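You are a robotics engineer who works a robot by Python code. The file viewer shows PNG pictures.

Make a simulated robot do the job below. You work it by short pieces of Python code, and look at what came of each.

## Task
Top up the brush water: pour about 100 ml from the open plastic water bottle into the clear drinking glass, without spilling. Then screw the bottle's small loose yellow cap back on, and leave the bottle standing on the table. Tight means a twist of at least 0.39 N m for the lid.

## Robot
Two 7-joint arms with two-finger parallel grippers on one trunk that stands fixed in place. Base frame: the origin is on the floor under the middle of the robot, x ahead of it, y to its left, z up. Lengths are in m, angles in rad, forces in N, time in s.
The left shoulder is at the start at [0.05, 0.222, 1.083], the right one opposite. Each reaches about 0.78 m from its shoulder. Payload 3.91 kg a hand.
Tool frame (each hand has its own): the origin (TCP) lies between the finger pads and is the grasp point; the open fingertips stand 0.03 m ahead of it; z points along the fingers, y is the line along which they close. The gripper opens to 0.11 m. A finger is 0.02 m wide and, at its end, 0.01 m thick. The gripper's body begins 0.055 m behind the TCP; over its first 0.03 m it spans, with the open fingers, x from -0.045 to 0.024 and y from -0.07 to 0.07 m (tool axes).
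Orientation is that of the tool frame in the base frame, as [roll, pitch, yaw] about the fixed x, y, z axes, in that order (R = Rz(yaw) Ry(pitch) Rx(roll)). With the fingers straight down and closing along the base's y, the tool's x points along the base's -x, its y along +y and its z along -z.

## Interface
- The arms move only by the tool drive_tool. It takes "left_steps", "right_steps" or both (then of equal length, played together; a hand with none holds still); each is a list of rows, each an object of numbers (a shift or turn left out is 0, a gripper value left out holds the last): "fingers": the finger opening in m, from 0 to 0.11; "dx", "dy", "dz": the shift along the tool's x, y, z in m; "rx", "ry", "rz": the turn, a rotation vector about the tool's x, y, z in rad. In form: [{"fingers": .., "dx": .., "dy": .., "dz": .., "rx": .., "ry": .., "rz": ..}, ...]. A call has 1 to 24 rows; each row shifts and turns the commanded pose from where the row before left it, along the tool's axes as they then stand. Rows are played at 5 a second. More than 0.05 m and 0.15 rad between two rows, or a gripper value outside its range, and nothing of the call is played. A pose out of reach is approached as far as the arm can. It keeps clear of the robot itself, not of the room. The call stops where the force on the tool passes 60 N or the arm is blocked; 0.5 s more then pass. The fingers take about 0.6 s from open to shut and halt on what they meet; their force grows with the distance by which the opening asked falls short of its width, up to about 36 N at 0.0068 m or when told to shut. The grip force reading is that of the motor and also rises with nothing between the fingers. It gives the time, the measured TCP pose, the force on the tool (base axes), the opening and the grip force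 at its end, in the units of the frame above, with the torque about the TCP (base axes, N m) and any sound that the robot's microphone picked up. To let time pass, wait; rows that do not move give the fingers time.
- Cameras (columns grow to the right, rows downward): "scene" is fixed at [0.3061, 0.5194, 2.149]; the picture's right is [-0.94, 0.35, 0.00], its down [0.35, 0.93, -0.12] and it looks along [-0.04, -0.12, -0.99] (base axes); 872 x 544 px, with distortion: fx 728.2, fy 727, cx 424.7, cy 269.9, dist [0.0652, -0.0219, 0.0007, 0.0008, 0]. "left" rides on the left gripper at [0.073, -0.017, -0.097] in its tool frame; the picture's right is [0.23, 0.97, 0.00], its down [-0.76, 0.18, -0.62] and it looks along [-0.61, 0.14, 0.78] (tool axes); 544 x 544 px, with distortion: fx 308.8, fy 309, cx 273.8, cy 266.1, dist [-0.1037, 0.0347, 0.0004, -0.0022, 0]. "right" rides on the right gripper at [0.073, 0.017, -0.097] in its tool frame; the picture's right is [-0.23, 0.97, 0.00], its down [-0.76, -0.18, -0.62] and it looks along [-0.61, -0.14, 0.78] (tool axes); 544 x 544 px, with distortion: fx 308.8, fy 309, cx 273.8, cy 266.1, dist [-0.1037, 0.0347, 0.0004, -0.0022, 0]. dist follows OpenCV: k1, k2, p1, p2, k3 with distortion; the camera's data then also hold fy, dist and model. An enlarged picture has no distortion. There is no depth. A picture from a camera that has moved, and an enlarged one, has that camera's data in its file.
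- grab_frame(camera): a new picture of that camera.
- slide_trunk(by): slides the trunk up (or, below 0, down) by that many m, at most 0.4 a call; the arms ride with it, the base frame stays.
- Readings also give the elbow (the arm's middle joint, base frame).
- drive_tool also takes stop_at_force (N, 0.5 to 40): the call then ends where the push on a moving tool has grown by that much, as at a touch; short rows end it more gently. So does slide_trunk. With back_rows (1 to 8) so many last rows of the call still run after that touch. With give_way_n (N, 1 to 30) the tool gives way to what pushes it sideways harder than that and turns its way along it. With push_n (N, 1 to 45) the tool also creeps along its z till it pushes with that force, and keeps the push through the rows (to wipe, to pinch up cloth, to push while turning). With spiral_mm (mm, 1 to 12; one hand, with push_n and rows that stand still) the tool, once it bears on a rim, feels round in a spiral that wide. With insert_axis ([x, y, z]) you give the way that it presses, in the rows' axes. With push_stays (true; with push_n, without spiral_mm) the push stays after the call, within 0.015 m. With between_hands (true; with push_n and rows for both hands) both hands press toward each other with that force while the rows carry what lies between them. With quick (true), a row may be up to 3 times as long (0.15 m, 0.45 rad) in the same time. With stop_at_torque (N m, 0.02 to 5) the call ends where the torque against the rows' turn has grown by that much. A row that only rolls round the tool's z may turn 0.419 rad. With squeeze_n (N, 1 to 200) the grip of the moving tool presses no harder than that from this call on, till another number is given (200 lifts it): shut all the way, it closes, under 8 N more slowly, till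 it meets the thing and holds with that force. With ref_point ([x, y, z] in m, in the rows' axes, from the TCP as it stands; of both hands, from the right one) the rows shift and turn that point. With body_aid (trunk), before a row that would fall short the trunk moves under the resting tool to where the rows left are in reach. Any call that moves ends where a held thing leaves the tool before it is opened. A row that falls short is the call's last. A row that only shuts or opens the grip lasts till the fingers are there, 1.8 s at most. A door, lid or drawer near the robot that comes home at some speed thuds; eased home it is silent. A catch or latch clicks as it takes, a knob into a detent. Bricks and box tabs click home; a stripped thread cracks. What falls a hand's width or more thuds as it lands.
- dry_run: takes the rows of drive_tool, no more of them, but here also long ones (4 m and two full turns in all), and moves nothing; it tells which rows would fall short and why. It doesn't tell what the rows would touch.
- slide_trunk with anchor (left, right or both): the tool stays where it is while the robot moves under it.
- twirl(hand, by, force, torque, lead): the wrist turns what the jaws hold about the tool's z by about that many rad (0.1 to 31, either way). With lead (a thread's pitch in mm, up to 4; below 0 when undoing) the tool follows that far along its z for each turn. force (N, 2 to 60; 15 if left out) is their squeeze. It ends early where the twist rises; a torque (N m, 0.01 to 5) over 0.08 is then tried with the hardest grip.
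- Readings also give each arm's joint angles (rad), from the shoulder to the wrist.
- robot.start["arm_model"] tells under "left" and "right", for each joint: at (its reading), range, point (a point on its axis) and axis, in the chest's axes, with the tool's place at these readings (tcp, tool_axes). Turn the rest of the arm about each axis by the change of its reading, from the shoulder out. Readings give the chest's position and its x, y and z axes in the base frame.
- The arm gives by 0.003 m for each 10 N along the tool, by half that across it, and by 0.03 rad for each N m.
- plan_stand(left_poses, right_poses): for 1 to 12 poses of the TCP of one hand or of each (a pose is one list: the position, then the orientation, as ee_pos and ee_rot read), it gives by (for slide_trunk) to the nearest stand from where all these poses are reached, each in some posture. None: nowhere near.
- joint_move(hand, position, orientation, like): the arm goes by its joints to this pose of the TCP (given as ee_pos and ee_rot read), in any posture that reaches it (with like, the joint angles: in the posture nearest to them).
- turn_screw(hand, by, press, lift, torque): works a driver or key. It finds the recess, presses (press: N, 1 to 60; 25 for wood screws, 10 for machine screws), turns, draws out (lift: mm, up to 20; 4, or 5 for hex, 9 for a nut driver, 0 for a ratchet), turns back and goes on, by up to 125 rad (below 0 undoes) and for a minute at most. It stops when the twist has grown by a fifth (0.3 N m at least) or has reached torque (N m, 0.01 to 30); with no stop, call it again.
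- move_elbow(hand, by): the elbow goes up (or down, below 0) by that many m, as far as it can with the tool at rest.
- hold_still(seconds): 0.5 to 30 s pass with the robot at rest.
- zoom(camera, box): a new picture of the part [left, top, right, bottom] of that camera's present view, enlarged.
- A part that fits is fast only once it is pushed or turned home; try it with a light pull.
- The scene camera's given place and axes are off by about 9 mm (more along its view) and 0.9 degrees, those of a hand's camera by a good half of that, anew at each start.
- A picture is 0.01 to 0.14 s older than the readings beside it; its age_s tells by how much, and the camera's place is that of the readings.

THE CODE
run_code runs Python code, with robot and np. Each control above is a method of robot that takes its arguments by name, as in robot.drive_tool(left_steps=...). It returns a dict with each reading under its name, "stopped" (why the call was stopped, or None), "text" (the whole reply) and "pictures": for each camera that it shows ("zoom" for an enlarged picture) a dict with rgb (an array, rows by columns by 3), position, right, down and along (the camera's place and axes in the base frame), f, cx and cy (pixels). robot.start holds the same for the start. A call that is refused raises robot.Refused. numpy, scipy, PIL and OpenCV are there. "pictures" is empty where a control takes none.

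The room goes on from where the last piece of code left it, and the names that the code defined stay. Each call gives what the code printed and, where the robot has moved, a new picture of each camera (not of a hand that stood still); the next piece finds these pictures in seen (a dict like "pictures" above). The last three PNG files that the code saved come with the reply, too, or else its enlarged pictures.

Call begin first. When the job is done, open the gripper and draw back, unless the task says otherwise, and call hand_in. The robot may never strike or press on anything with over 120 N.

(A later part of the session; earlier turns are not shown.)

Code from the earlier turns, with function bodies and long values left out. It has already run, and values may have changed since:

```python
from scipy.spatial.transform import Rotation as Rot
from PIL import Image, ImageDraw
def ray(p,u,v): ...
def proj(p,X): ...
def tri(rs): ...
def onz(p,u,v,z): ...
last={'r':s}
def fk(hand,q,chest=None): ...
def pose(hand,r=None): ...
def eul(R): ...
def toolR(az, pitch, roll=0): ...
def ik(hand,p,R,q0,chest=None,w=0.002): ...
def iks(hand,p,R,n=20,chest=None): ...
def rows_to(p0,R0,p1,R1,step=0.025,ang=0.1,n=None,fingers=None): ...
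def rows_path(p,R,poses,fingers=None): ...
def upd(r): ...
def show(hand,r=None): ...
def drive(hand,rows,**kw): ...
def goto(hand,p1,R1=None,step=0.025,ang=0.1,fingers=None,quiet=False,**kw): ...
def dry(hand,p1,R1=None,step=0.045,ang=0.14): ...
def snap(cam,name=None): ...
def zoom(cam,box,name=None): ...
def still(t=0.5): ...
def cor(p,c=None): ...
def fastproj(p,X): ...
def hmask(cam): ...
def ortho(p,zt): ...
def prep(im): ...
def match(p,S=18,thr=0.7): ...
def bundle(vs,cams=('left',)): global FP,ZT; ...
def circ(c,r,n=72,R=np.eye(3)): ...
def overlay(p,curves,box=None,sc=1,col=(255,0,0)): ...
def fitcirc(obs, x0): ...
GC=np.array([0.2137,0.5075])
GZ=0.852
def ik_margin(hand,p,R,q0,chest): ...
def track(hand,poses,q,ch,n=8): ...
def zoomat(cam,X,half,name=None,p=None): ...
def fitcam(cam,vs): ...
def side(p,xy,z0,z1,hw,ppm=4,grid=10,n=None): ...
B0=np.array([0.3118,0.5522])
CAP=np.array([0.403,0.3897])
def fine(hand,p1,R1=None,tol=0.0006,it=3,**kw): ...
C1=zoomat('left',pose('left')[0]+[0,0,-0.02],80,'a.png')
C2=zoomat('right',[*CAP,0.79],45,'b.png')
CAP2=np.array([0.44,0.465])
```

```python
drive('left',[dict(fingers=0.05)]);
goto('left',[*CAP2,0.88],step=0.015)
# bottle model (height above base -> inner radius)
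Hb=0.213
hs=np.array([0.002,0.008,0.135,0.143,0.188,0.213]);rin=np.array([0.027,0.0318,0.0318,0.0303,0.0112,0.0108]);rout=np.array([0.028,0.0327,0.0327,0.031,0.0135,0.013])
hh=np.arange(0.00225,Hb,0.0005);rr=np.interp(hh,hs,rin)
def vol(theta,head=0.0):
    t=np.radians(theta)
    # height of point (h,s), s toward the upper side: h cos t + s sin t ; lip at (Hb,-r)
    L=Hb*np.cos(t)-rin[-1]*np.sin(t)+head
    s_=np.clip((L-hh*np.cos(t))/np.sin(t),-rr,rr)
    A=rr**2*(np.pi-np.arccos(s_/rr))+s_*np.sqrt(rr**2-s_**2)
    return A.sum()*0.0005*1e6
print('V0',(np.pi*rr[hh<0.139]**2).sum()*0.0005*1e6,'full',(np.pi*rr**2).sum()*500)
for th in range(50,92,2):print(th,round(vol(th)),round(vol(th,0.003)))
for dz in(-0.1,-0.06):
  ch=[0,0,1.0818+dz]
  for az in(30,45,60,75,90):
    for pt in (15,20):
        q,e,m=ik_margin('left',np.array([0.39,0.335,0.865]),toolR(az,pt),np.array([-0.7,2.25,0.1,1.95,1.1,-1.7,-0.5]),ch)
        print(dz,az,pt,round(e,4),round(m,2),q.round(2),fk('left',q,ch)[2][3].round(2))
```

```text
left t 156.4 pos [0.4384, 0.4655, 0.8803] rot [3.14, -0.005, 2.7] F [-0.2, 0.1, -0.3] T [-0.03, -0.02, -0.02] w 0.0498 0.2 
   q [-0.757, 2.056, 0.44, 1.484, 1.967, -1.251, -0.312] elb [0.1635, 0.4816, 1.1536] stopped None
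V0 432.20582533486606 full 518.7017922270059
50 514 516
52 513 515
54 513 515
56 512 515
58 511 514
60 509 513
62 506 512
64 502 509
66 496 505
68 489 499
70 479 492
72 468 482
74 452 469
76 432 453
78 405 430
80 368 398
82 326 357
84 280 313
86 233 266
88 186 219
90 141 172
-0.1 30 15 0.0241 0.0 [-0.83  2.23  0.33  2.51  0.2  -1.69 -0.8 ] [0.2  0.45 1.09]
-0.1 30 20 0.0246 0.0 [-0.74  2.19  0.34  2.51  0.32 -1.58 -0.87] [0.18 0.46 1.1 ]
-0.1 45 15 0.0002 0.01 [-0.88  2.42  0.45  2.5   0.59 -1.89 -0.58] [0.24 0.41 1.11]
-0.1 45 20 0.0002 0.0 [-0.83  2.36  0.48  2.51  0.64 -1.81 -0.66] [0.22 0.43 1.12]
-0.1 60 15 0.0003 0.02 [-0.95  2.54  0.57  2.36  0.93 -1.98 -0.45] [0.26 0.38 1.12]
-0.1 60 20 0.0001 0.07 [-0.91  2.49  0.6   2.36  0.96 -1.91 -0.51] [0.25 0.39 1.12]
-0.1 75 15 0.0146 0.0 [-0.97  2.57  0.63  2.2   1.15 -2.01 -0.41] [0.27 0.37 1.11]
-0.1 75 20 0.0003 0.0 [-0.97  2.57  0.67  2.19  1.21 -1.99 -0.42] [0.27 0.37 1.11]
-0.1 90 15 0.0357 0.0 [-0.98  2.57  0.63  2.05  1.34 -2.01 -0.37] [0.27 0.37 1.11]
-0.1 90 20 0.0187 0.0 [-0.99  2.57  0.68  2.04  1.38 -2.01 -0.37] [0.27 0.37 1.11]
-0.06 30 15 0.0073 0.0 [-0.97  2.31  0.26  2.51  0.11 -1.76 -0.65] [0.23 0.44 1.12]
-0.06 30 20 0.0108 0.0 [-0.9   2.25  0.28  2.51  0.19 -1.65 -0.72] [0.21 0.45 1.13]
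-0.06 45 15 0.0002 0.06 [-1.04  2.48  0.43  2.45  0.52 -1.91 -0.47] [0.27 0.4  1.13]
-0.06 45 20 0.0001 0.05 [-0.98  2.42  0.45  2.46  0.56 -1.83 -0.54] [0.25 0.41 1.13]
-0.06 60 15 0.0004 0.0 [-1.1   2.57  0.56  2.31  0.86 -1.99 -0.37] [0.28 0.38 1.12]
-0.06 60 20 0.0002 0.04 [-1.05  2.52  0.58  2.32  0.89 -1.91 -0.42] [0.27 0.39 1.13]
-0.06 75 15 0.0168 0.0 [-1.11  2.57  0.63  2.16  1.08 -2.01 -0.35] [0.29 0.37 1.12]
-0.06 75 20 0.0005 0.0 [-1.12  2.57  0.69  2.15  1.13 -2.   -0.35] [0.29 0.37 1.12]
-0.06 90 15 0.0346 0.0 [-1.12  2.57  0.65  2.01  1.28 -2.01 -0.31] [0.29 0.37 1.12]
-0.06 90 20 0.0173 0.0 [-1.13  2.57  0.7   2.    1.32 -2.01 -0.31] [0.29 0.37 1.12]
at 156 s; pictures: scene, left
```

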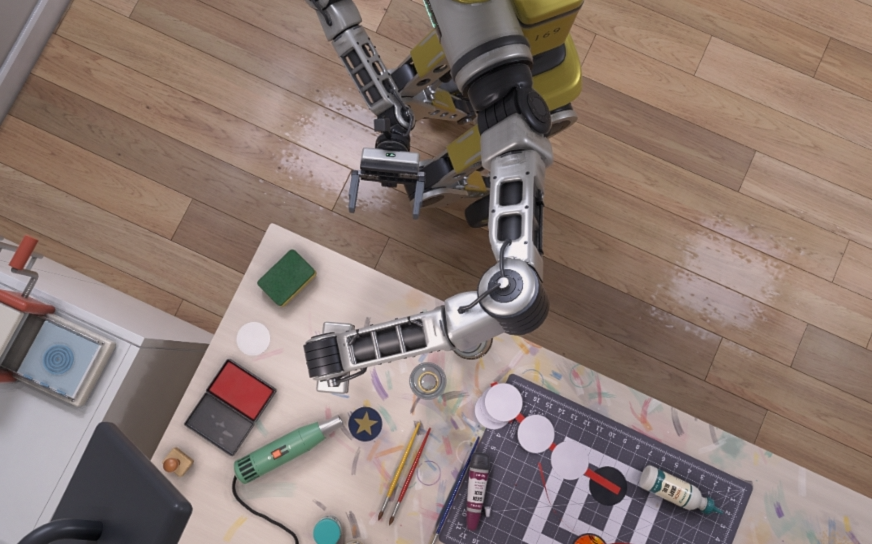

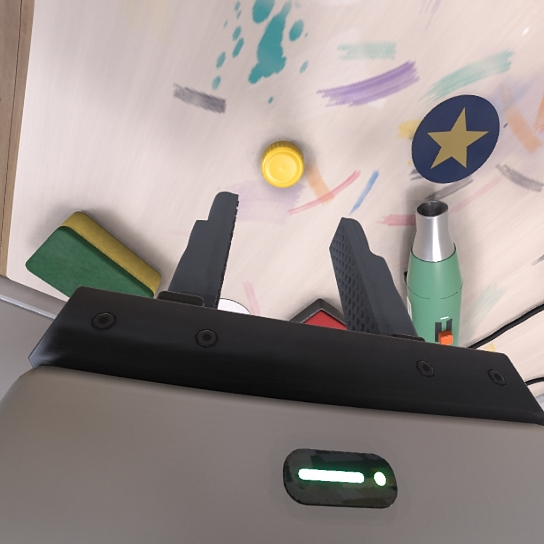

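```python
def pour_pose(R0,hg,roll,lipxy,lipz,fwd=0.0):
    # R0: tool orientation at the grasp (bottle upright); hg: TCP height above the bottle's base; fwd: bottle axis ahead of TCP (horizontal)
    a_t=R0.T@np.array([0,0,1.]);h_t=R0.T@(np.array([R0[0,2],R0[1,2],0])/np.hypot(R0[0,2],R0[1,2]))
    R=R0@Rot.from_rotvec([0,0,np.radians(roll)]).as_matrix()
    a=R@a_t;th=np.degrees(np.arccos(a[2]));dn=np.array([0,0,-1.]);dn=dn-a*(dn@a);dn/=np.linalg.norm(dn)+1e-9
    lip=R@(a_t*(Hb-hg)+h_t*fwd)+dn*0.012
    return np.array([*lipxy,lipz])-lip,R,th,a
for dz in(-0.1,-0.06,-0.02):
  ch=[0,0,1.0818+dz]
  for pt in (25,30,35):
    q0=np.array([-0.7,2.25,0.1,1.95,1.1,-1.7,-0.5]);res=[]
    for nm,p,R in [('pre',np.array([*B0,0.87])-0.1*toolR(108,pt)[:,2],toolR(108,pt)),('grasp',np.array([*B0,0.87]),toolR(108,pt)),('pour',)+pour_pose(toolR(100,pt),0.11,-92,GC,0.885)[:2],('set50',np.array([0.39,0.335,0.87]),toolR(50,pt)),('set60',np.array([0.39,0.335,0.87]),toolR(60,pt)),('set70',np.array([0.39,0.335,0.87]),toolR(70,pt))]:
        q,e,m=ik_margin('left',p,R,q0,ch);res.append((nm,round(m,2) if e<1e-3 else None))
    print(dz,pt,res)
print(pour_pose(toolR(100,30),0.11,-92,GC,0.885))
```

```text
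-0.1 25 [('pre', 0.14), ('grasp', 0.3), ('pour', 0.35), ('set50', 0.05), ('set60', 0.13), ('set70', 0.07)]
-0.1 30 [('pre', 0.17), ('grasp', 0.33), ('pour', 0.39), ('set50', 0.06), ('set60', 0.15), ('set70', 0.11)]
-0.1 35 [('pre', 0.21), ('grasp', 0.37), ('pour', 0.44), ('set50', 0.08), ('set60', 0.16), ('set70', 0.16)]
-0.06 25 [('pre', 0.16), ('grasp', 0.33), ('pour', 0.37), ('set50', 0.08), ('set60', 0.1), ('set70', 0.04)]
-0.06 30 [('pre', 0.2), ('grasp', 0.37), ('pour', 0.43), ('set50', 0.08), ('set60', 0.15), ('set70', 0.09)]
-0.06 35 [('pre', 0.24), ('grasp', 0.4), ('pour', 0.02), ('set50', 0.09), ('set60', 0.18), ('set70', 0.14)]
-0.02 25 [('pre', 0.18), ('grasp', 0.34), ('pour', 0.39), ('set50', 0.08), ('set60', 0.04), ('set70', 0.0)]
-0.02 30 [('pre', 0.23), ('grasp', 0.39), ('pour', 0.45), ('set50', 0.13), ('set60', 0.09), ('set70', 0.04)]
-0.02 35 [('pre', 0.27), ('grasp', 0.44), ('pour', 0.11), ('set50', 0.13), ('set60', 0.14), ('set70', 0.09)]
(array([0.2956, 0.5701, 0.8736]), array([[-0.9812, -0.1211, -0.1504],
       [-0.1907,  0.486 ,  0.8529],
       [-0.0302,  0.8655, -0.5   ]]), np.float64(77.06618424716322), array([-0.7745, -0.5916,  0.2238]))
at 156 s; pictures: none, as the robot has not moved
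```

```python
r=upd(robot.slide_trunk(by=-0.04,anchor='both'));print(r['chest position'])
RG=toolR(108,27);hdir=np.array([np.cos(np.radians(108)),np.sin(np.radians(108)),0])
PG=np.array([*B0,0.868])-0.006*hdir
dry('left',[0.40,0.42,0.97],toolR(100,45))
goto('left',[0.40,0.42,0.97],toolR(100,45),fingers=0.086)
dry('left',PG-0.10*RG[:,2],RG)
goto('left',PG-0.10*RG[:,2],RG)
goto('right',[0.21,0.23,0.83],toolR(85,-15,0));still()
p=snap('left');overlay(p,[circ([*B0,z_],0.0327) for z_ in(0.765,0.822,0.873)]+[circ([*GC,GZ],0.0395)],box=(60,0,500,330),sc=2).save('a.png')
```

```text
[-0.0001, 0.0004, 1.0219]
every row is in reach
left t 160.7 pos [0.4004, 0.4214, 0.9687] rot [-3.135, -0.785, 1.744] F [-0.4, -0.6, -0.1] T [-0.01, -0.02, 0.0] w 0.0857 0.0 
   q [-0.559, 2.403, 0.449, 1.827, 1.646, -1.737, -0.778] elb [0.1833, 0.4117, 1.2025] stopped None
every row is in reach
left t 161.9 pos [0.343, 0.4618, 0.9133] rot [-3.139, -1.097, 1.882] F [0.4, -0.4, -0.3] T [0.01, -0.03, 0.02] w 0.0857 0.1 
   q [-0.663, 2.421, 0.248, 1.984, 1.489, -1.801, -0.473] elb [0.2075, 0.4139, 1.1869] stopped None
right t 163.5 pos [0.2101, 0.2288, 0.8284] rot [-0.011, -1.306, -1.653] F [0.0, -0.1, -0.3] T [0.02, 0.03, 0.02] w 0.1098 0.0 
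   q [0.862, 0.084, -1.868, 1.834, -1.494, -0.552, -0.888] elb [0.2734, -0.2289, 0.8217] stopped None
at 164 s; pictures: scene, right, left, a.png
```

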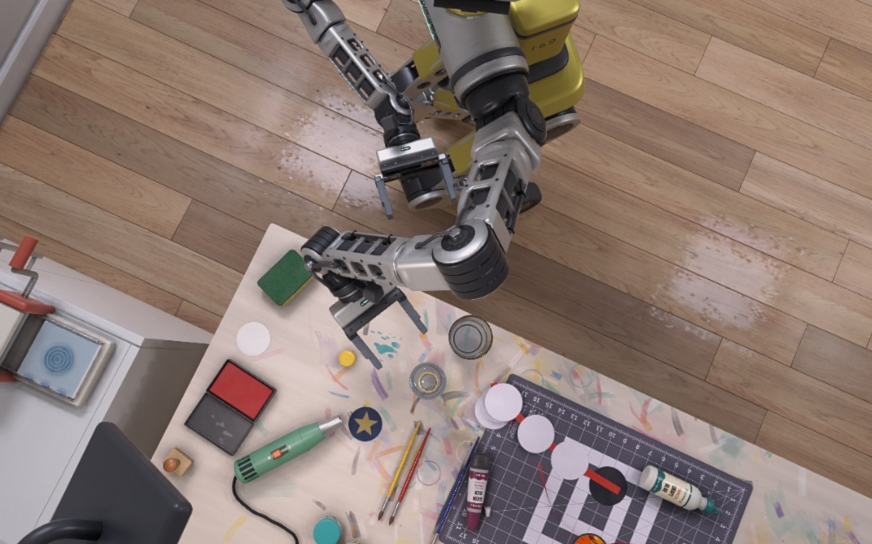

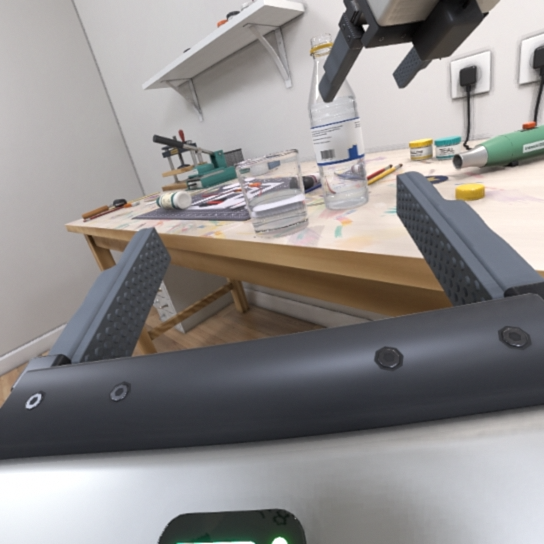

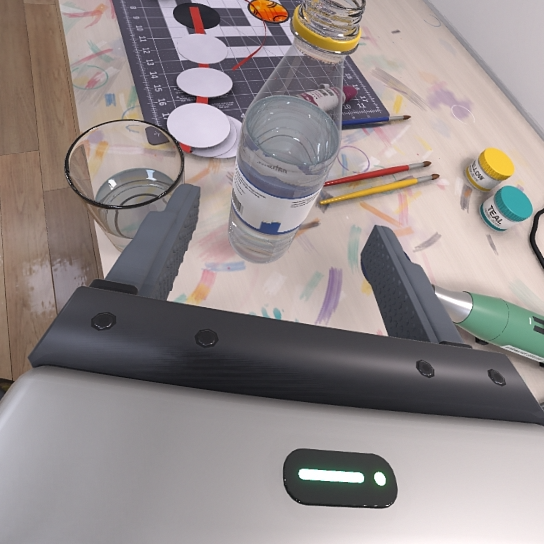

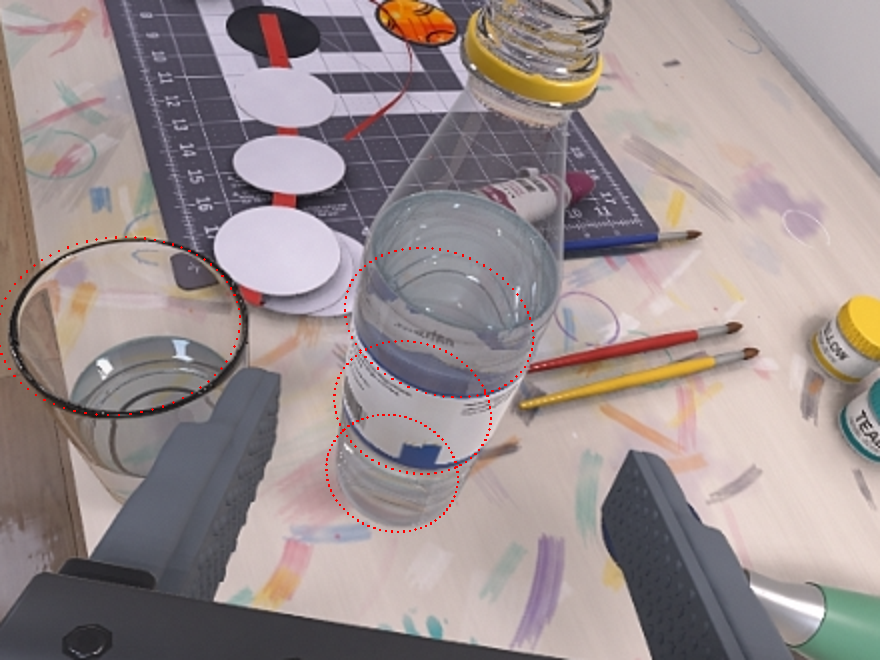

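```python
r=still(15);print('tare',r['left_mean force']);TARE=np.array(r['left_mean force'])
GB=zoomat('right',[*GC,0.81],50);side(GB,GC,0.75,0.865,0.055,7).save('b.png')
PG=PG+0.0015*RG[:,1]
goto('left',PG-0.04*RG[:,2],RG,step=0.015,stop_at_force=4)
if not last['r']['stopped']: goto('left',PG,RG,step=0.008,stop_at_force=4)
still();show('left');print(PG)
zoomat('right',[*B0,0.87],100,'a.png');
```

```text
tare [0.04, -0.05, 0.04]
left t 181.8 pos [0.3245, 0.5118, 0.8864] rot [3.13, -1.101, 1.893] F [0.1, 0.8, -1.0] T [-0.03, 0.02, 0.02] w 0.0857 0.0 
   q [-0.637, 2.313, 0.099, 1.986, 1.333, -1.723, -0.492] elb [0.1865, 0.4408, 1.1683] stopped None
left t 183.8 pos [0.3152, 0.5486, 0.8678] rot [3.13, -1.101, 1.893] F [1.4, 0.6, -0.9] T [-0.02, 0.0, 0.01] w 0.0857 0.1 
   q [-0.623, 2.246, 0.002, 1.948, 1.236, -1.655, -0.525] elb [0.1758, 0.4546, 1.1612] stopped None
left t 184.4 pos [0.3151, 0.5484, 0.8679] rot [3.131, -1.103, 1.889] F [-0.4, -0.2, 0.0] T [-0.01, 0.01, -0.01] w 0.0857 0.0 
   q [-0.623, 2.246, 0.002, 1.948, 1.236, -1.656, -0.525] elb [0.1758, 0.4546, 1.1612] stopped None
[0.3151 0.547  0.868 ]
at 184 s; pictures: scene, left, b.png, a.png
```

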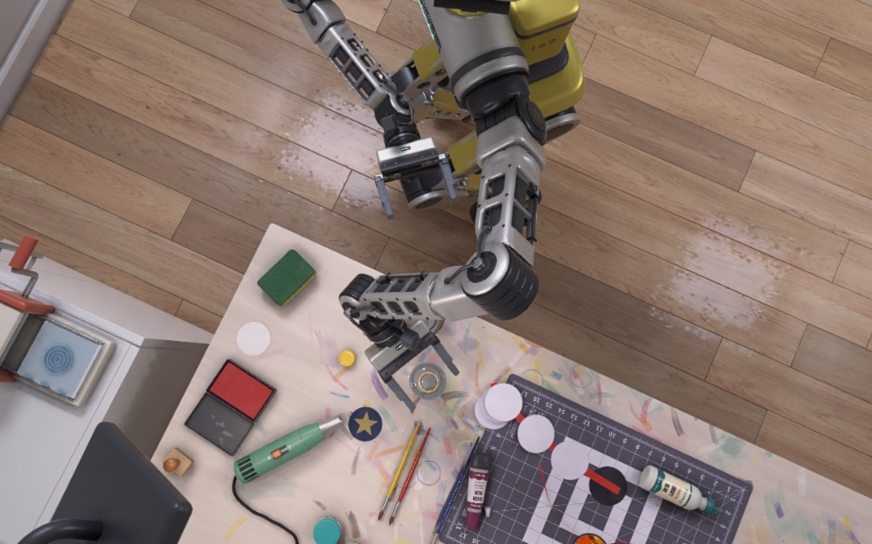

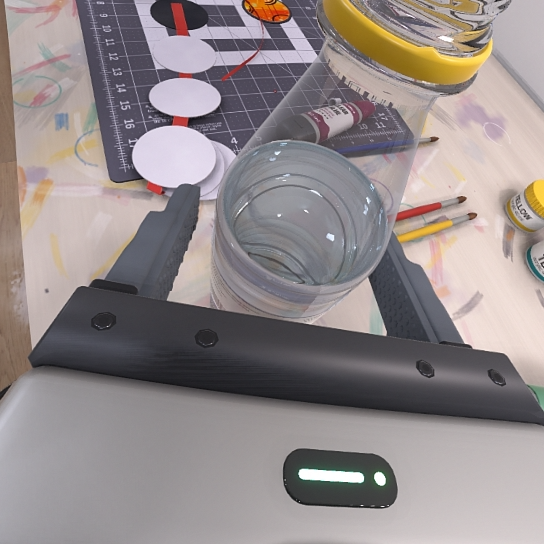

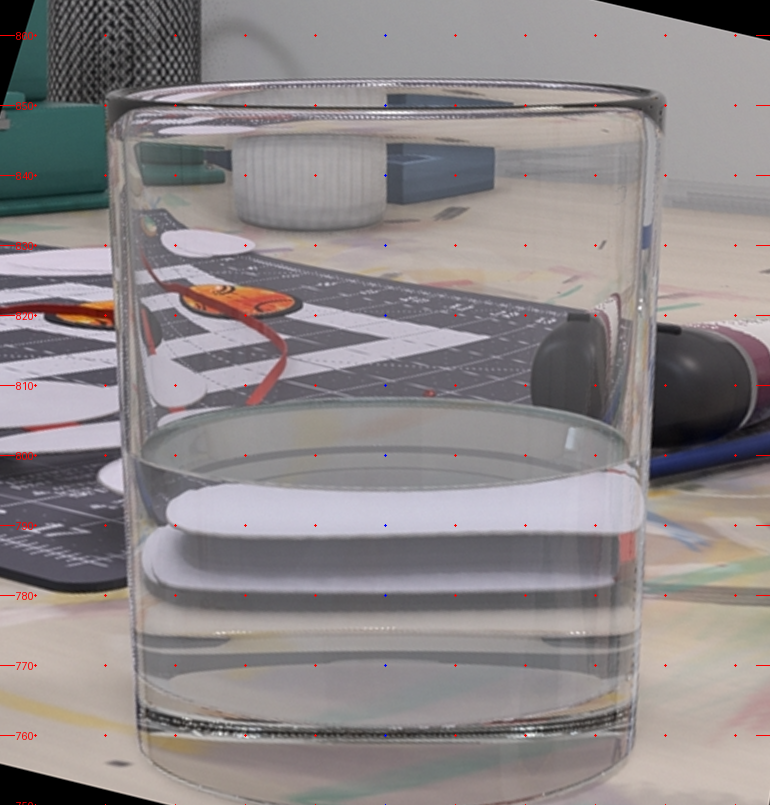

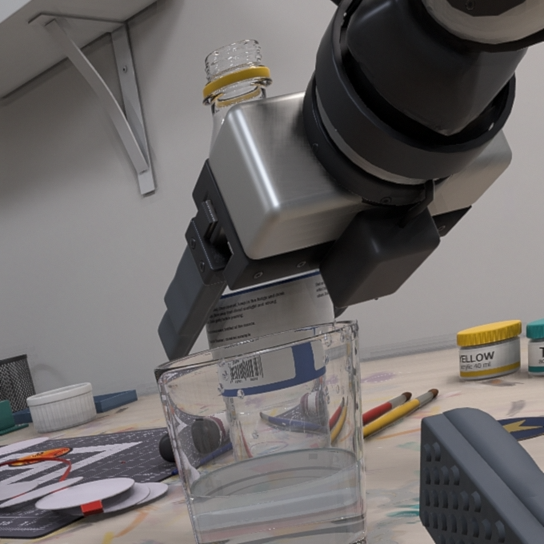

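```python
drive('left',[dict(fingers=0.078),dict(fingers=0.072)],squeeze_n=16)
drive('left',[dict(fingers=0.0)],squeeze_n=16);r=still(1.5);show('left');print(r['left_mean force'])
Pg,Rg=pose('left')
p=snap('left')
goto('left',Pg+[0,0,0.025],Rg,step=0.005)
r=still(15);show('left');print(r['left_mean force'])
p2=snap('left')
Image.fromarray(np.hstack([p['rgb'][:340],p2['rgb'][:340]])).save('a.png')
```

```text
left t 188.3 pos [0.3148, 0.5482, 0.8675] rot [3.137, -1.1, 1.892] F [-0.1, -0.1, -0.3] T [-0.05, -0.04, 0.0] w 0.0619 13.8 
   q [-0.627, 2.244, 0.005, 1.944, 1.243, -1.658, -0.527] elb [0.1778, 0.4539, 1.1573] stopped None
[-0.57, -0.27, 0.15]
left t 189.8 pos [0.3146, 0.5468, 0.8922] rot [3.138, -1.1, 1.892] F [-0.6, -0.1, -3.6] T [-0.03, -0.03, 0.0] w 0.0619 13.9 
   q [-0.532, 2.255, -0.019, 1.96, 1.264, -1.684, -0.581] elb [0.1625, 0.4534, 1.1712] stopped None
left t 204.8 pos [0.3146, 0.5468, 0.8918] rot [3.139, -1.1, 1.89] F [0.5, 0.6, -4.2] T [0.02, -0.04, -0.02] w 0.0619 14.0 
   q [-0.534, 2.255, -0.019, 1.96, 1.264, -1.684, -0.579] elb [0.1615, 0.4541, 1.1697] stopped None
[0.0, -0.05, -4.07]
at 205 s; pictures: scene, left, a.png
```

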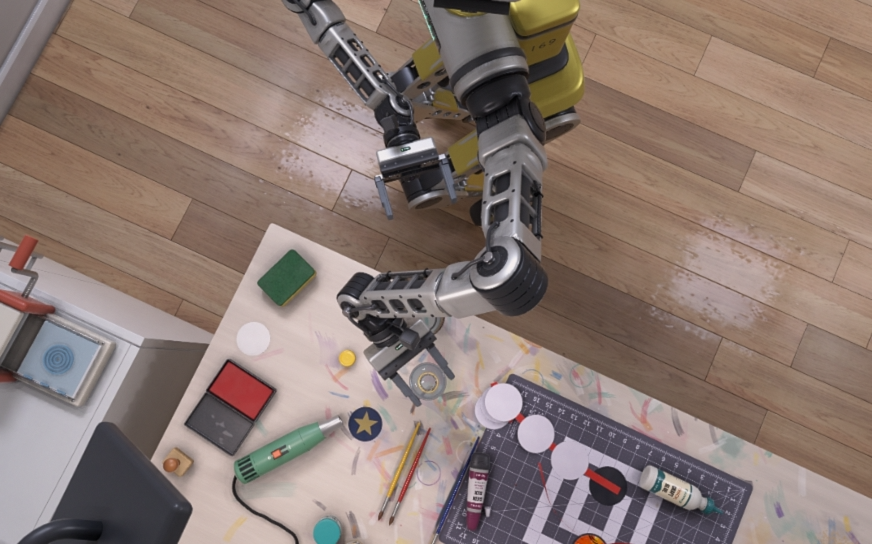

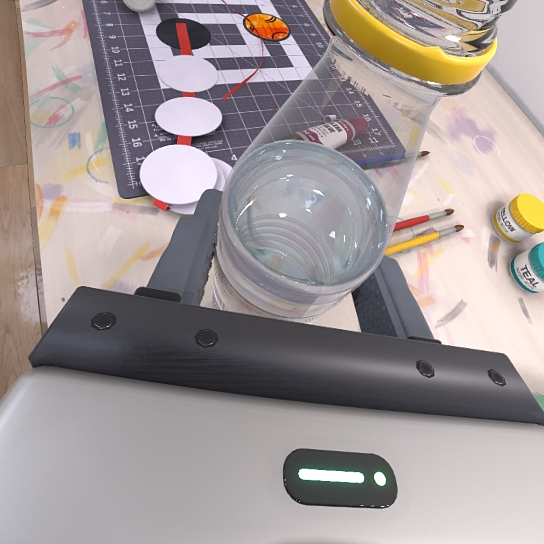

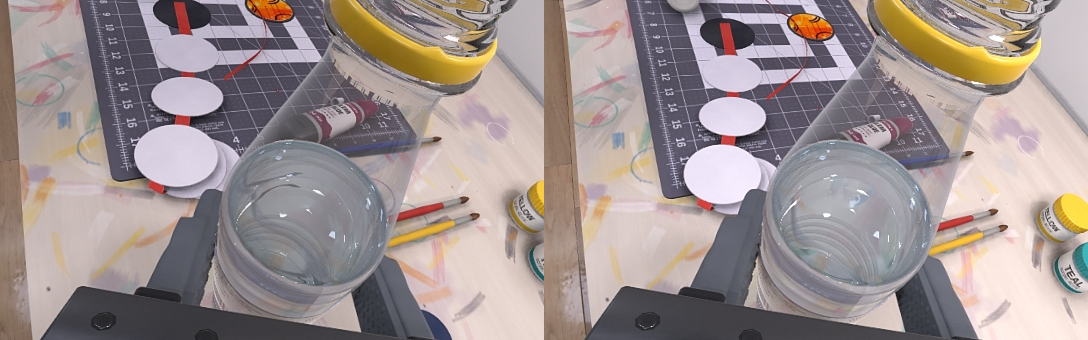

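```python
a_t=Rg.T@np.array([0,0,1.])
c_t=Rg.T@(np.array([0.3132,0.5527,Pg[2]])-Pg);c_t[1]=0
base_t=c_t+a_t*(0.760-Pg[2]);m_t=base_t+a_t*Hb
print(a_t,c_t,m_t)
GC=np.array([0.2142,0.5075])
def bstate(p=None,R=None):
    if p is None: p,R=pose('left')
    a=R@a_t;th=np.degrees(np.arccos(np.clip(a[2],-1,1)));dn=np.array([0,0,-1.]);dn=dn-a*(dn@a);dn/=np.linalg.norm(dn)+1e-9
    return th,p+R@m_t+dn*0.012,a
rim=circ([*GC,GZ],0.0398,90)
def clear(p,R):
    a=R@a_t;b=p+R@base_t;d=rim-b;h=d@a;rad=np.linalg.norm(d-np.outer(h,a),axis=1)
    hp=np.r_[np.linspace(0,Hb,108)];rp=np.interp(hp,hs,rout);rp[(hp>0.194)&(hp<0.203)]=0.0167
    c=np.min(np.hypot(h[:,None]-hp,np.maximum(rad[:,None]-rp,0)))
    low=b[2]-0.032*np.sqrt(1-a[2]**2)-0.76
    return c,low
def yawed(az): return Rot.from_rotvec([0,0,np.radians(az-108.3)]).as_matrix()@Rg
RP=yawed(95)
def R_of(th):
    k=a_t[2]**2;c=(np.cos(np.radians(th))-k)/(1-k)
    return RP@Rot.from_rotvec([0,0,-np.arccos(np.clip(c,-1,1))]).as_matrix()
_,_,aend=bstate(np.zeros(3),R_of(80));tdir=aend[:2]/np.linalg.norm(aend[:2]);print('tilt az',np.degrees(np.arctan2(*tdir[::-1])))
LIP=np.array([*(GC-0.003*tdir),0.880])
def PP(th):
    R=R_of(th);_,lip,_=bstate(np.zeros(3),R)
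    p=LIP-lip
    if th<72:
        R2=R_of(72);p2=LIP-bstate(np.zeros(3),R2)[1]
        w=(72-th)/72
        p=p2+np.array([*(-tdir*0.012*w),(0.905-p2[2])*min(1,w*2.5)])
    return p,R
for th in[0,10,20,30,40,50,60,66,72,76,80,84,88]:
    p,R=PP(th);print(th,p,bstate(p,R)[1] if th else '',np.round(clear(p,R),3))
p0,R0=pose('left')
print(robot.dry_run(left_steps=rows_path(p0,R0,[PP(t) for t in range(0,89,4)]))['text'])
```

```text
[ 0.8912  0.0021 -0.4536] [0.0022 0.     0.0043] [ 0.0962  0.0002 -0.0436]
tilt az -149.90993415912226
0 [0.3228 0.5577 0.905 ]  [0.049 0.038]
10 [0.3213 0.5569 0.905 ] [0.2906 0.5577 1.0068] [0.054 0.034]
20 [0.3199 0.5561 0.905 ] [0.272  0.5525 0.9999] [0.058 0.033]
30 [0.3184 0.5552 0.905 ] [0.2552 0.5459 0.99  ] [0.059 0.036]
40 [0.317  0.5544 0.905 ] [0.2409 0.5382 0.9775] [0.057 0.042]
50 [0.3155 0.5536 0.8945] [0.2294 0.5296 0.9522] [0.045 0.04 ]
60 [0.3141 0.5527 0.879 ] [0.2214 0.5204 0.9202] [0.029 0.036]
66 [0.3132 0.5522 0.8698] [0.2184 0.5147 0.9003] [0.018 0.035]
72 [0.3124 0.5517 0.8605] [0.2168 0.509  0.88  ] [0.006 0.035]
76 [0.312  0.5552 0.868 ] [0.2168 0.509  0.88  ] [0.009 0.049]
80 [0.311  0.5586 0.8755] [0.2168 0.509  0.88  ] [0.013 0.063]
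84 [0.3092 0.5619 0.8831] [0.2168 0.509  0.88  ] [0.016 0.078]
88 [0.3067 0.5652 0.8907] [0.2168 0.509  0.88  ] [0.019 0.093]
every row is in reach
at 205 s; pictures: scene
```

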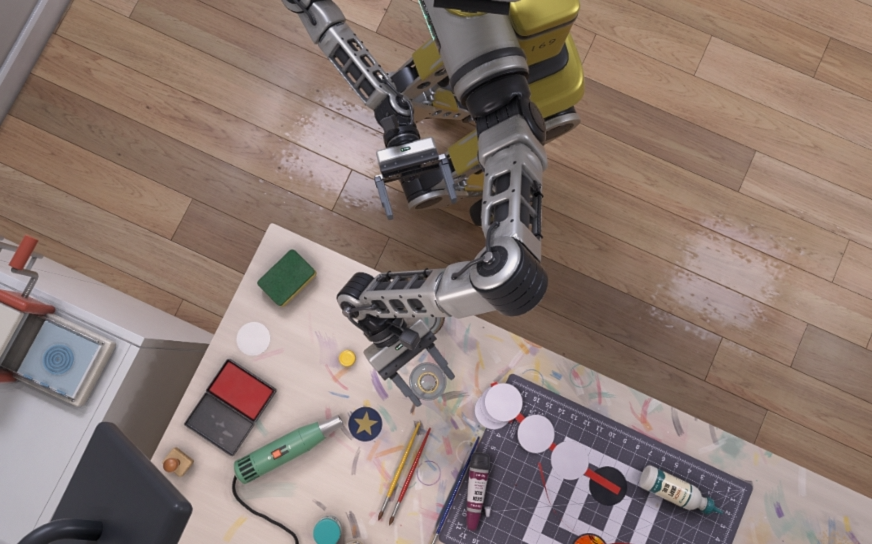

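```python
LIPOFF=np.zeros(3)
def PP(th):
    if th>=56:
        R=R_of(th);_,lip,_=bstate(np.zeros(3),R);p=LIP+LIPOFF-lip
        while clear(p-LIPOFF,R)[0]<0.011 or clear(p,R)[1]<0.03: p=p+[0,0,0.0003]
        return p,R
    p2,_=PP(56);w=(56-th)/56
    return p2+np.array([*(-tdir*0.02*min(1,2*w)),(0.905-p2[2])*min(1,w*2)]),R_of(th)
for th in[0,20,30,40,50,56,60,66,72,76,80,84]:
    p,R=PP(th);print(th,p,bstate(p,R)[1] if th else '',np.round(clear(p,R),3))
goto('left',*PP(0),step=0.004,ang=0.03)
def tilt(ths,**kw):
    p0,R0=pose('left');r=drive('left',rows_path(p0,R0,[PP(t) for t in ths]),**kw);return r
tilt(list(np.linspace(0,48,25)[1:]));tilt(list(np.linspace(48,60,13)[1:]));still(1);show('left');print(bstate())
def look(name='a.png',half=70):
    z_=zoomat('right',[GC[0]+0.015,GC[1],0.845],half);th,lip,a=bstate()
    overlay(z_,[[lip]]).save(name);return z_
def looktop(name='b.png'):
    z_=zoomat('scene',[GC[0]+0.02,GC[1]+0.01,0.87],45);th,lip,a=bstate()
    overlay(z_,[[lip],circ([*GC,GZ],0.0398)]).save(name);return z_
look();looktop();
```

```text
0 [0.3246 0.548  0.905 ]  [0.046 0.038]
20 [0.3246 0.548  0.905 ] [0.2767 0.5444 0.9999] [0.059 0.033]
30 [0.3234 0.5473 0.9031] [0.2602 0.5379 0.9881] [0.059 0.034]
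40 [0.3172 0.5437 0.8934] [0.2411 0.5275 0.9659] [0.047 0.03 ]
50 [0.311  0.5401 0.8837] [0.2249 0.5161 0.9415] [0.031 0.029]
56 [0.3073 0.5379 0.8779] [0.2168 0.509  0.9259] [0.021 0.03 ]
60 [0.3095 0.5413 0.8728] [0.2168 0.509  0.9139] [0.018 0.03 ]
66 [0.3117 0.5465 0.8645] [0.2168 0.509  0.895 ] [0.012 0.03 ]
72 [0.3124 0.5517 0.8671] [0.2168 0.509  0.8866] [0.011 0.042]
76 [0.312  0.5552 0.8701] [0.2168 0.509  0.8821] [0.011 0.051]
80 [0.311  0.5586 0.8755] [0.2168 0.509  0.88  ] [0.013 0.063]
84 [0.3092 0.5619 0.8831] [0.2168 0.509  0.88  ] [0.016 0.078]
left t 206.7 pos [0.3243, 0.5487, 0.9068] rot [3.134, -1.099, 1.661] F [-0.6, -0.2, -5.0] T [-0.01, -0.01, 0.0] w 0.0619 14.4 
   q [-0.372, 2.251, -0.133, 2.086, 1.094, -1.581, -0.679] elb [0.1356, 0.4515, 1.185] stopped None
left t 215.8 pos [0.3099, 0.5425, 0.8751] rot [2.075, -0.335, 3.045] F [0.0, -1.8, -3.5] T [-0.12, 0.12, -0.09] w 0.0622 14.1 
   q [-0.421, 2.025, -0.052, 2.133, 0.92, -1.758, 0.51] elb [0.1193, 0.4917, 1.1338] stopped None
(np.float64(59.888980167042234), array([0.2172, 0.5105, 0.9164]), array([-0.8036, -0.3201,  0.5017]))
at 216 s; pictures: scene, left, a.png, b.png
```

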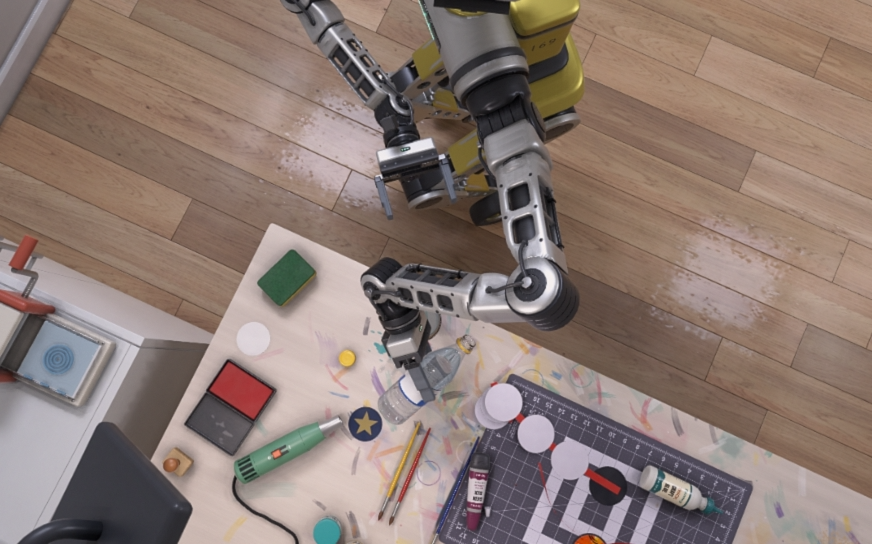

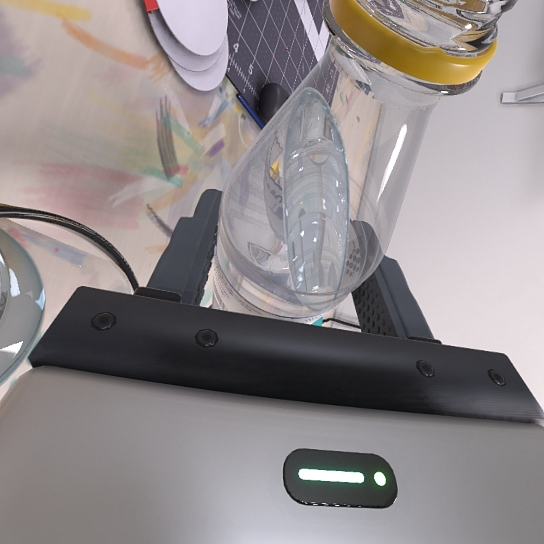

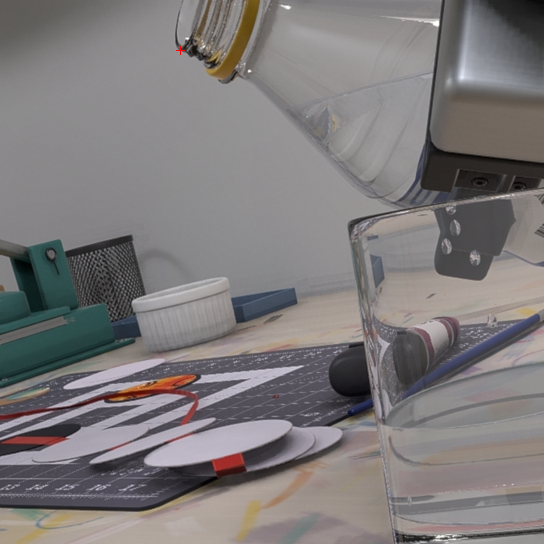

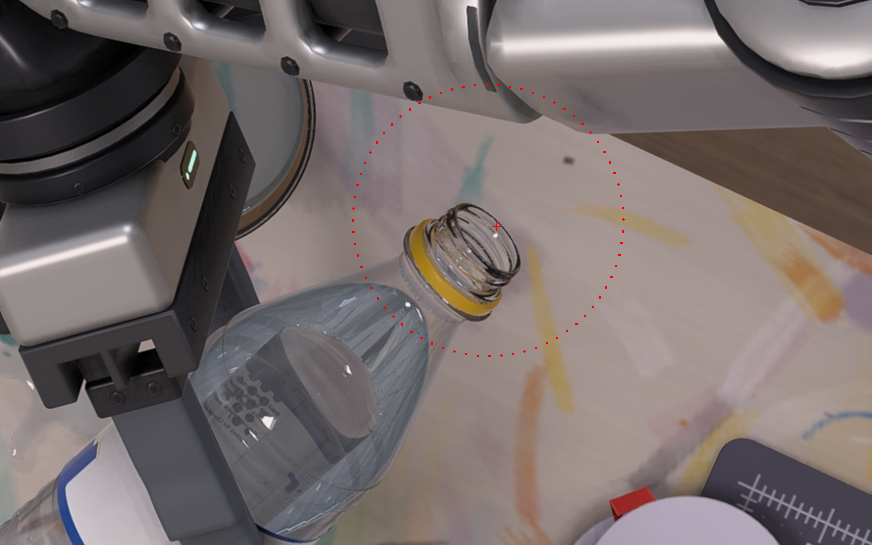

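```python
r=still(5);print(r['text'])
p=snap('right','a.png')
zoomat('right',[0.29,0.46,0.82],70,'b.png')
zoomat('scene',[0.29,0.48,0.80],70,'c.png');
```

```text
t: 220.8
left_ee_pos: [0.3099, 0.5425, 0.8751]
left_ee_rot: [2.075, -0.335, 3.045]
left_wrist_force: [-0.4, 0.0, -4.7]
left_mean force: [-0.74, -0.72, -3.84]
left_wrist_torque: [-0.1, 0.09, -0.07]
left_grip_width: 0.0622
left_grip_force: 14.6
left_joint angles: [-0.421, 2.025, -0.052, 2.133, 0.92, -1.758, 0.51]
left_elbow: [0.1193, 0.4917, 1.1338]
right_ee_pos: [0.2107, 0.2295, 0.8294]
right_ee_rot: [-0.011, -1.306, -1.653]
right_wrist_force: [0.2, -0.1, 0.1]
right_mean force: [0.14, 0.0, -0.01]
right_wrist_torque: [-0.01, -0.04, 0.0]
right_grip_width: 0.1098
right_grip_force: 0.1
right_joint angles: [0.876, 0.079, -1.881, 1.831, -1.489, -0.569, -0.88]
right_elbow: [0.2766, -0.2253, 0.8222]
trunk travel left (down, up): [-0.262, 0.221]
chest position: [0.0011, 0.0008, 1.0208]
chest axes: [[1.0, 0.0, -0.0001], [0.0, 1.0, -0.0003], [0.0001, 0.0003, 1.0]]
at 221 s; pictures: scene, a.png, b.png, c.png
```

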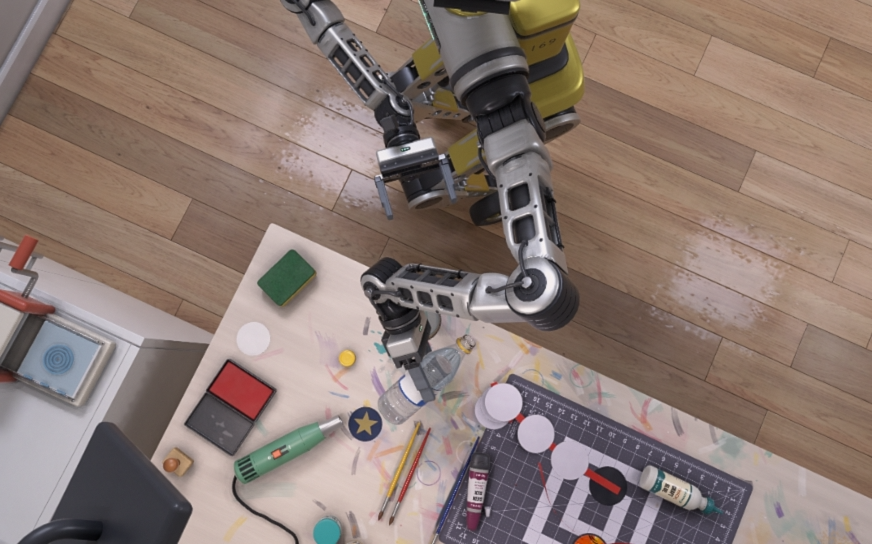

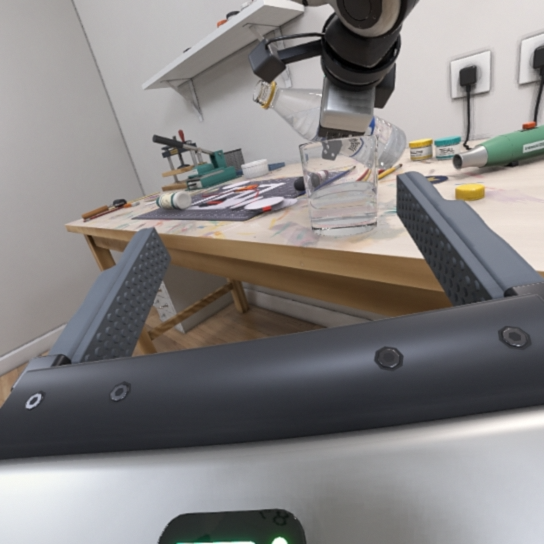

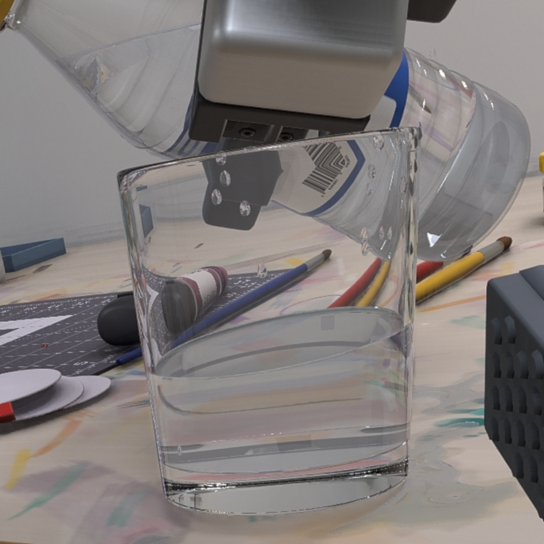

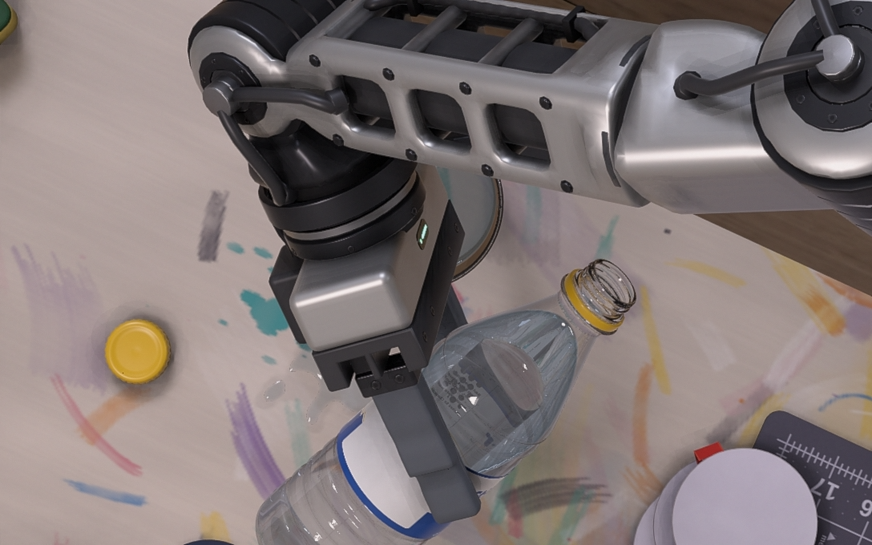

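```python
zr=zoomat('right',[0.29,0.455,0.81],55)
pc=cor(zr);print(pc['position'])
side(zr,[0.292,0.455],0.745,0.885,0.06,6).save('a.png')
zl=zoom('left',[0,190,200,390],'b.png')
zs=zoomat('scene',[0.30,0.47,0.80],45,'c.png')
```

```text
[0.2217 0.1156 0.8786]
at 221 s; pictures: a.png, b.png, c.png
```

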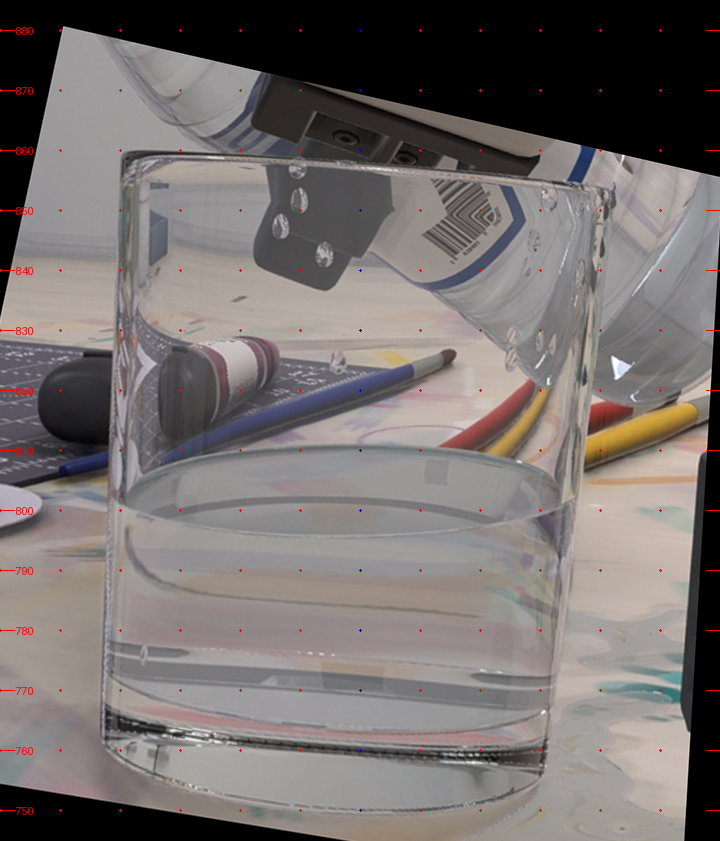

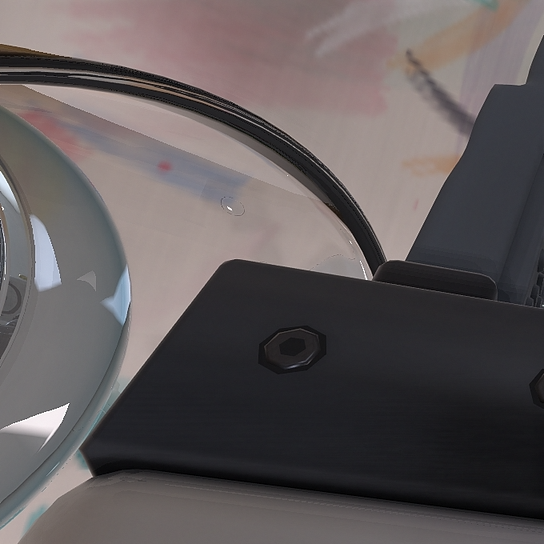

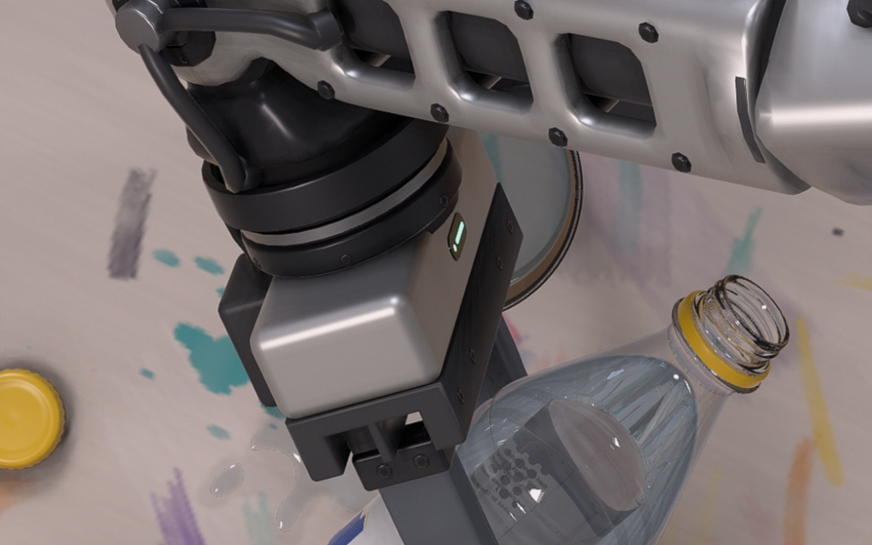

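```python
p0,R0=pose('left')
d=np.array([-0.0075,-0.0075,0.003])
r=drive('left',rows_to(p0,R0,p0+d,R0,n=20));r=still(4);show('left');print(r['left_mean force'])
zr=zoomat('right',[0.29,0.455,0.82],65)
side(zr,[0.288,0.45],0.745,0.885,0.06,6).save('a.png')
```

```text
left t 229.0 pos [0.3009, 0.5349, 0.8774] rot [2.074, -0.335, 3.048] F [0.0, 1.8, -1.7] T [-0.11, 0.07, 0.01] w 0.062 13.7 
   q [-0.4, 2.087, -0.098, 2.178, 0.969, -1.73, 0.571] elb [0.123, 0.4846, 1.1467] stopped None
[0.49, 1.07, -2.51]
at 229 s; pictures: scene, left, a.png
```

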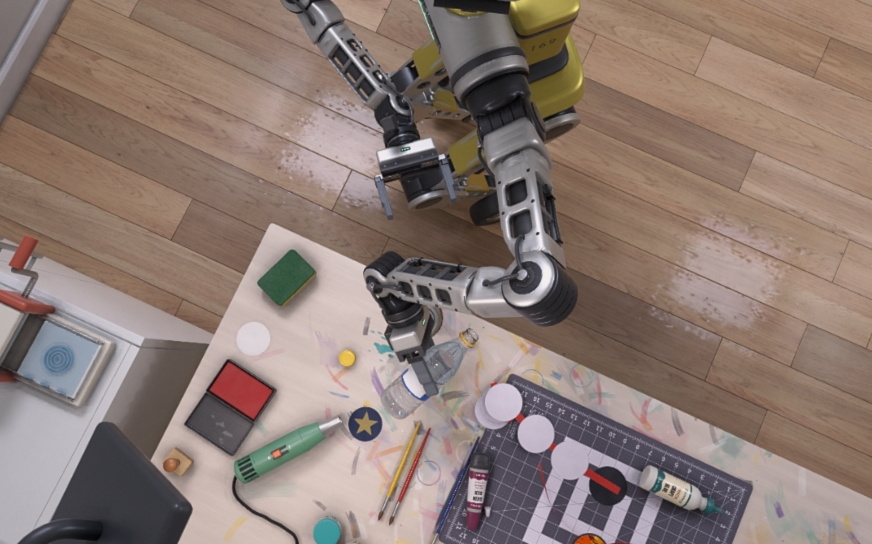

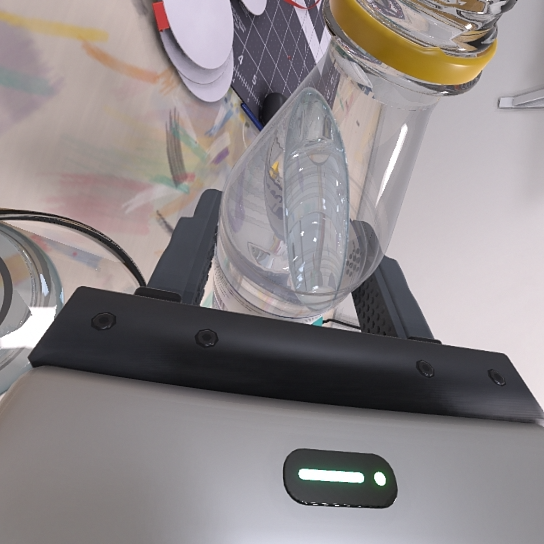

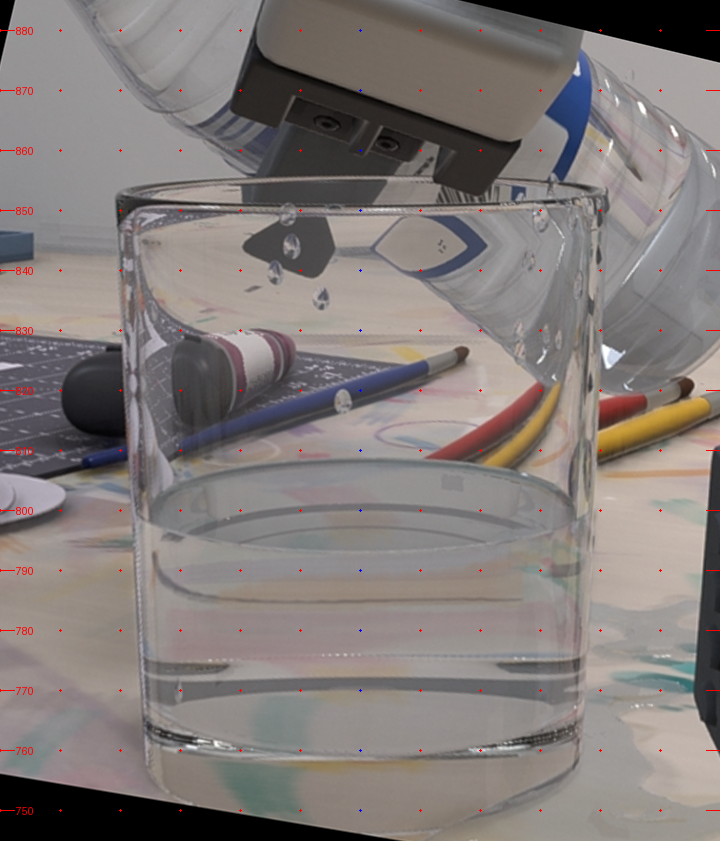

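```python
p0,R0=pose('left')
r=drive('left',rows_to(p0,R0,p0+[0.0005,0.001,0.008],R0,n=16));r=still(3);show('left');print(r['left_mean force'])
zr=zoomat('right',[0.29,0.455,0.82],65)
side(zr,[0.288,0.45],0.745,0.885,0.06,6).save('a.png')
```

```text
left t 235.5 pos [0.3033, 0.534, 0.887] rot [2.074, -0.336, 3.045] F [-1.3, -0.2, -3.5] T [-0.07, 0.12, 0.0] w 0.062 14.2 
   q [-0.367, 2.096, -0.105, 2.18, 0.983, -1.733, 0.548] elb [0.1212, 0.4818, 1.1483] stopped None
[0.0, -0.01, -4.2]
at 236 s; pictures: scene, left, a.png
```

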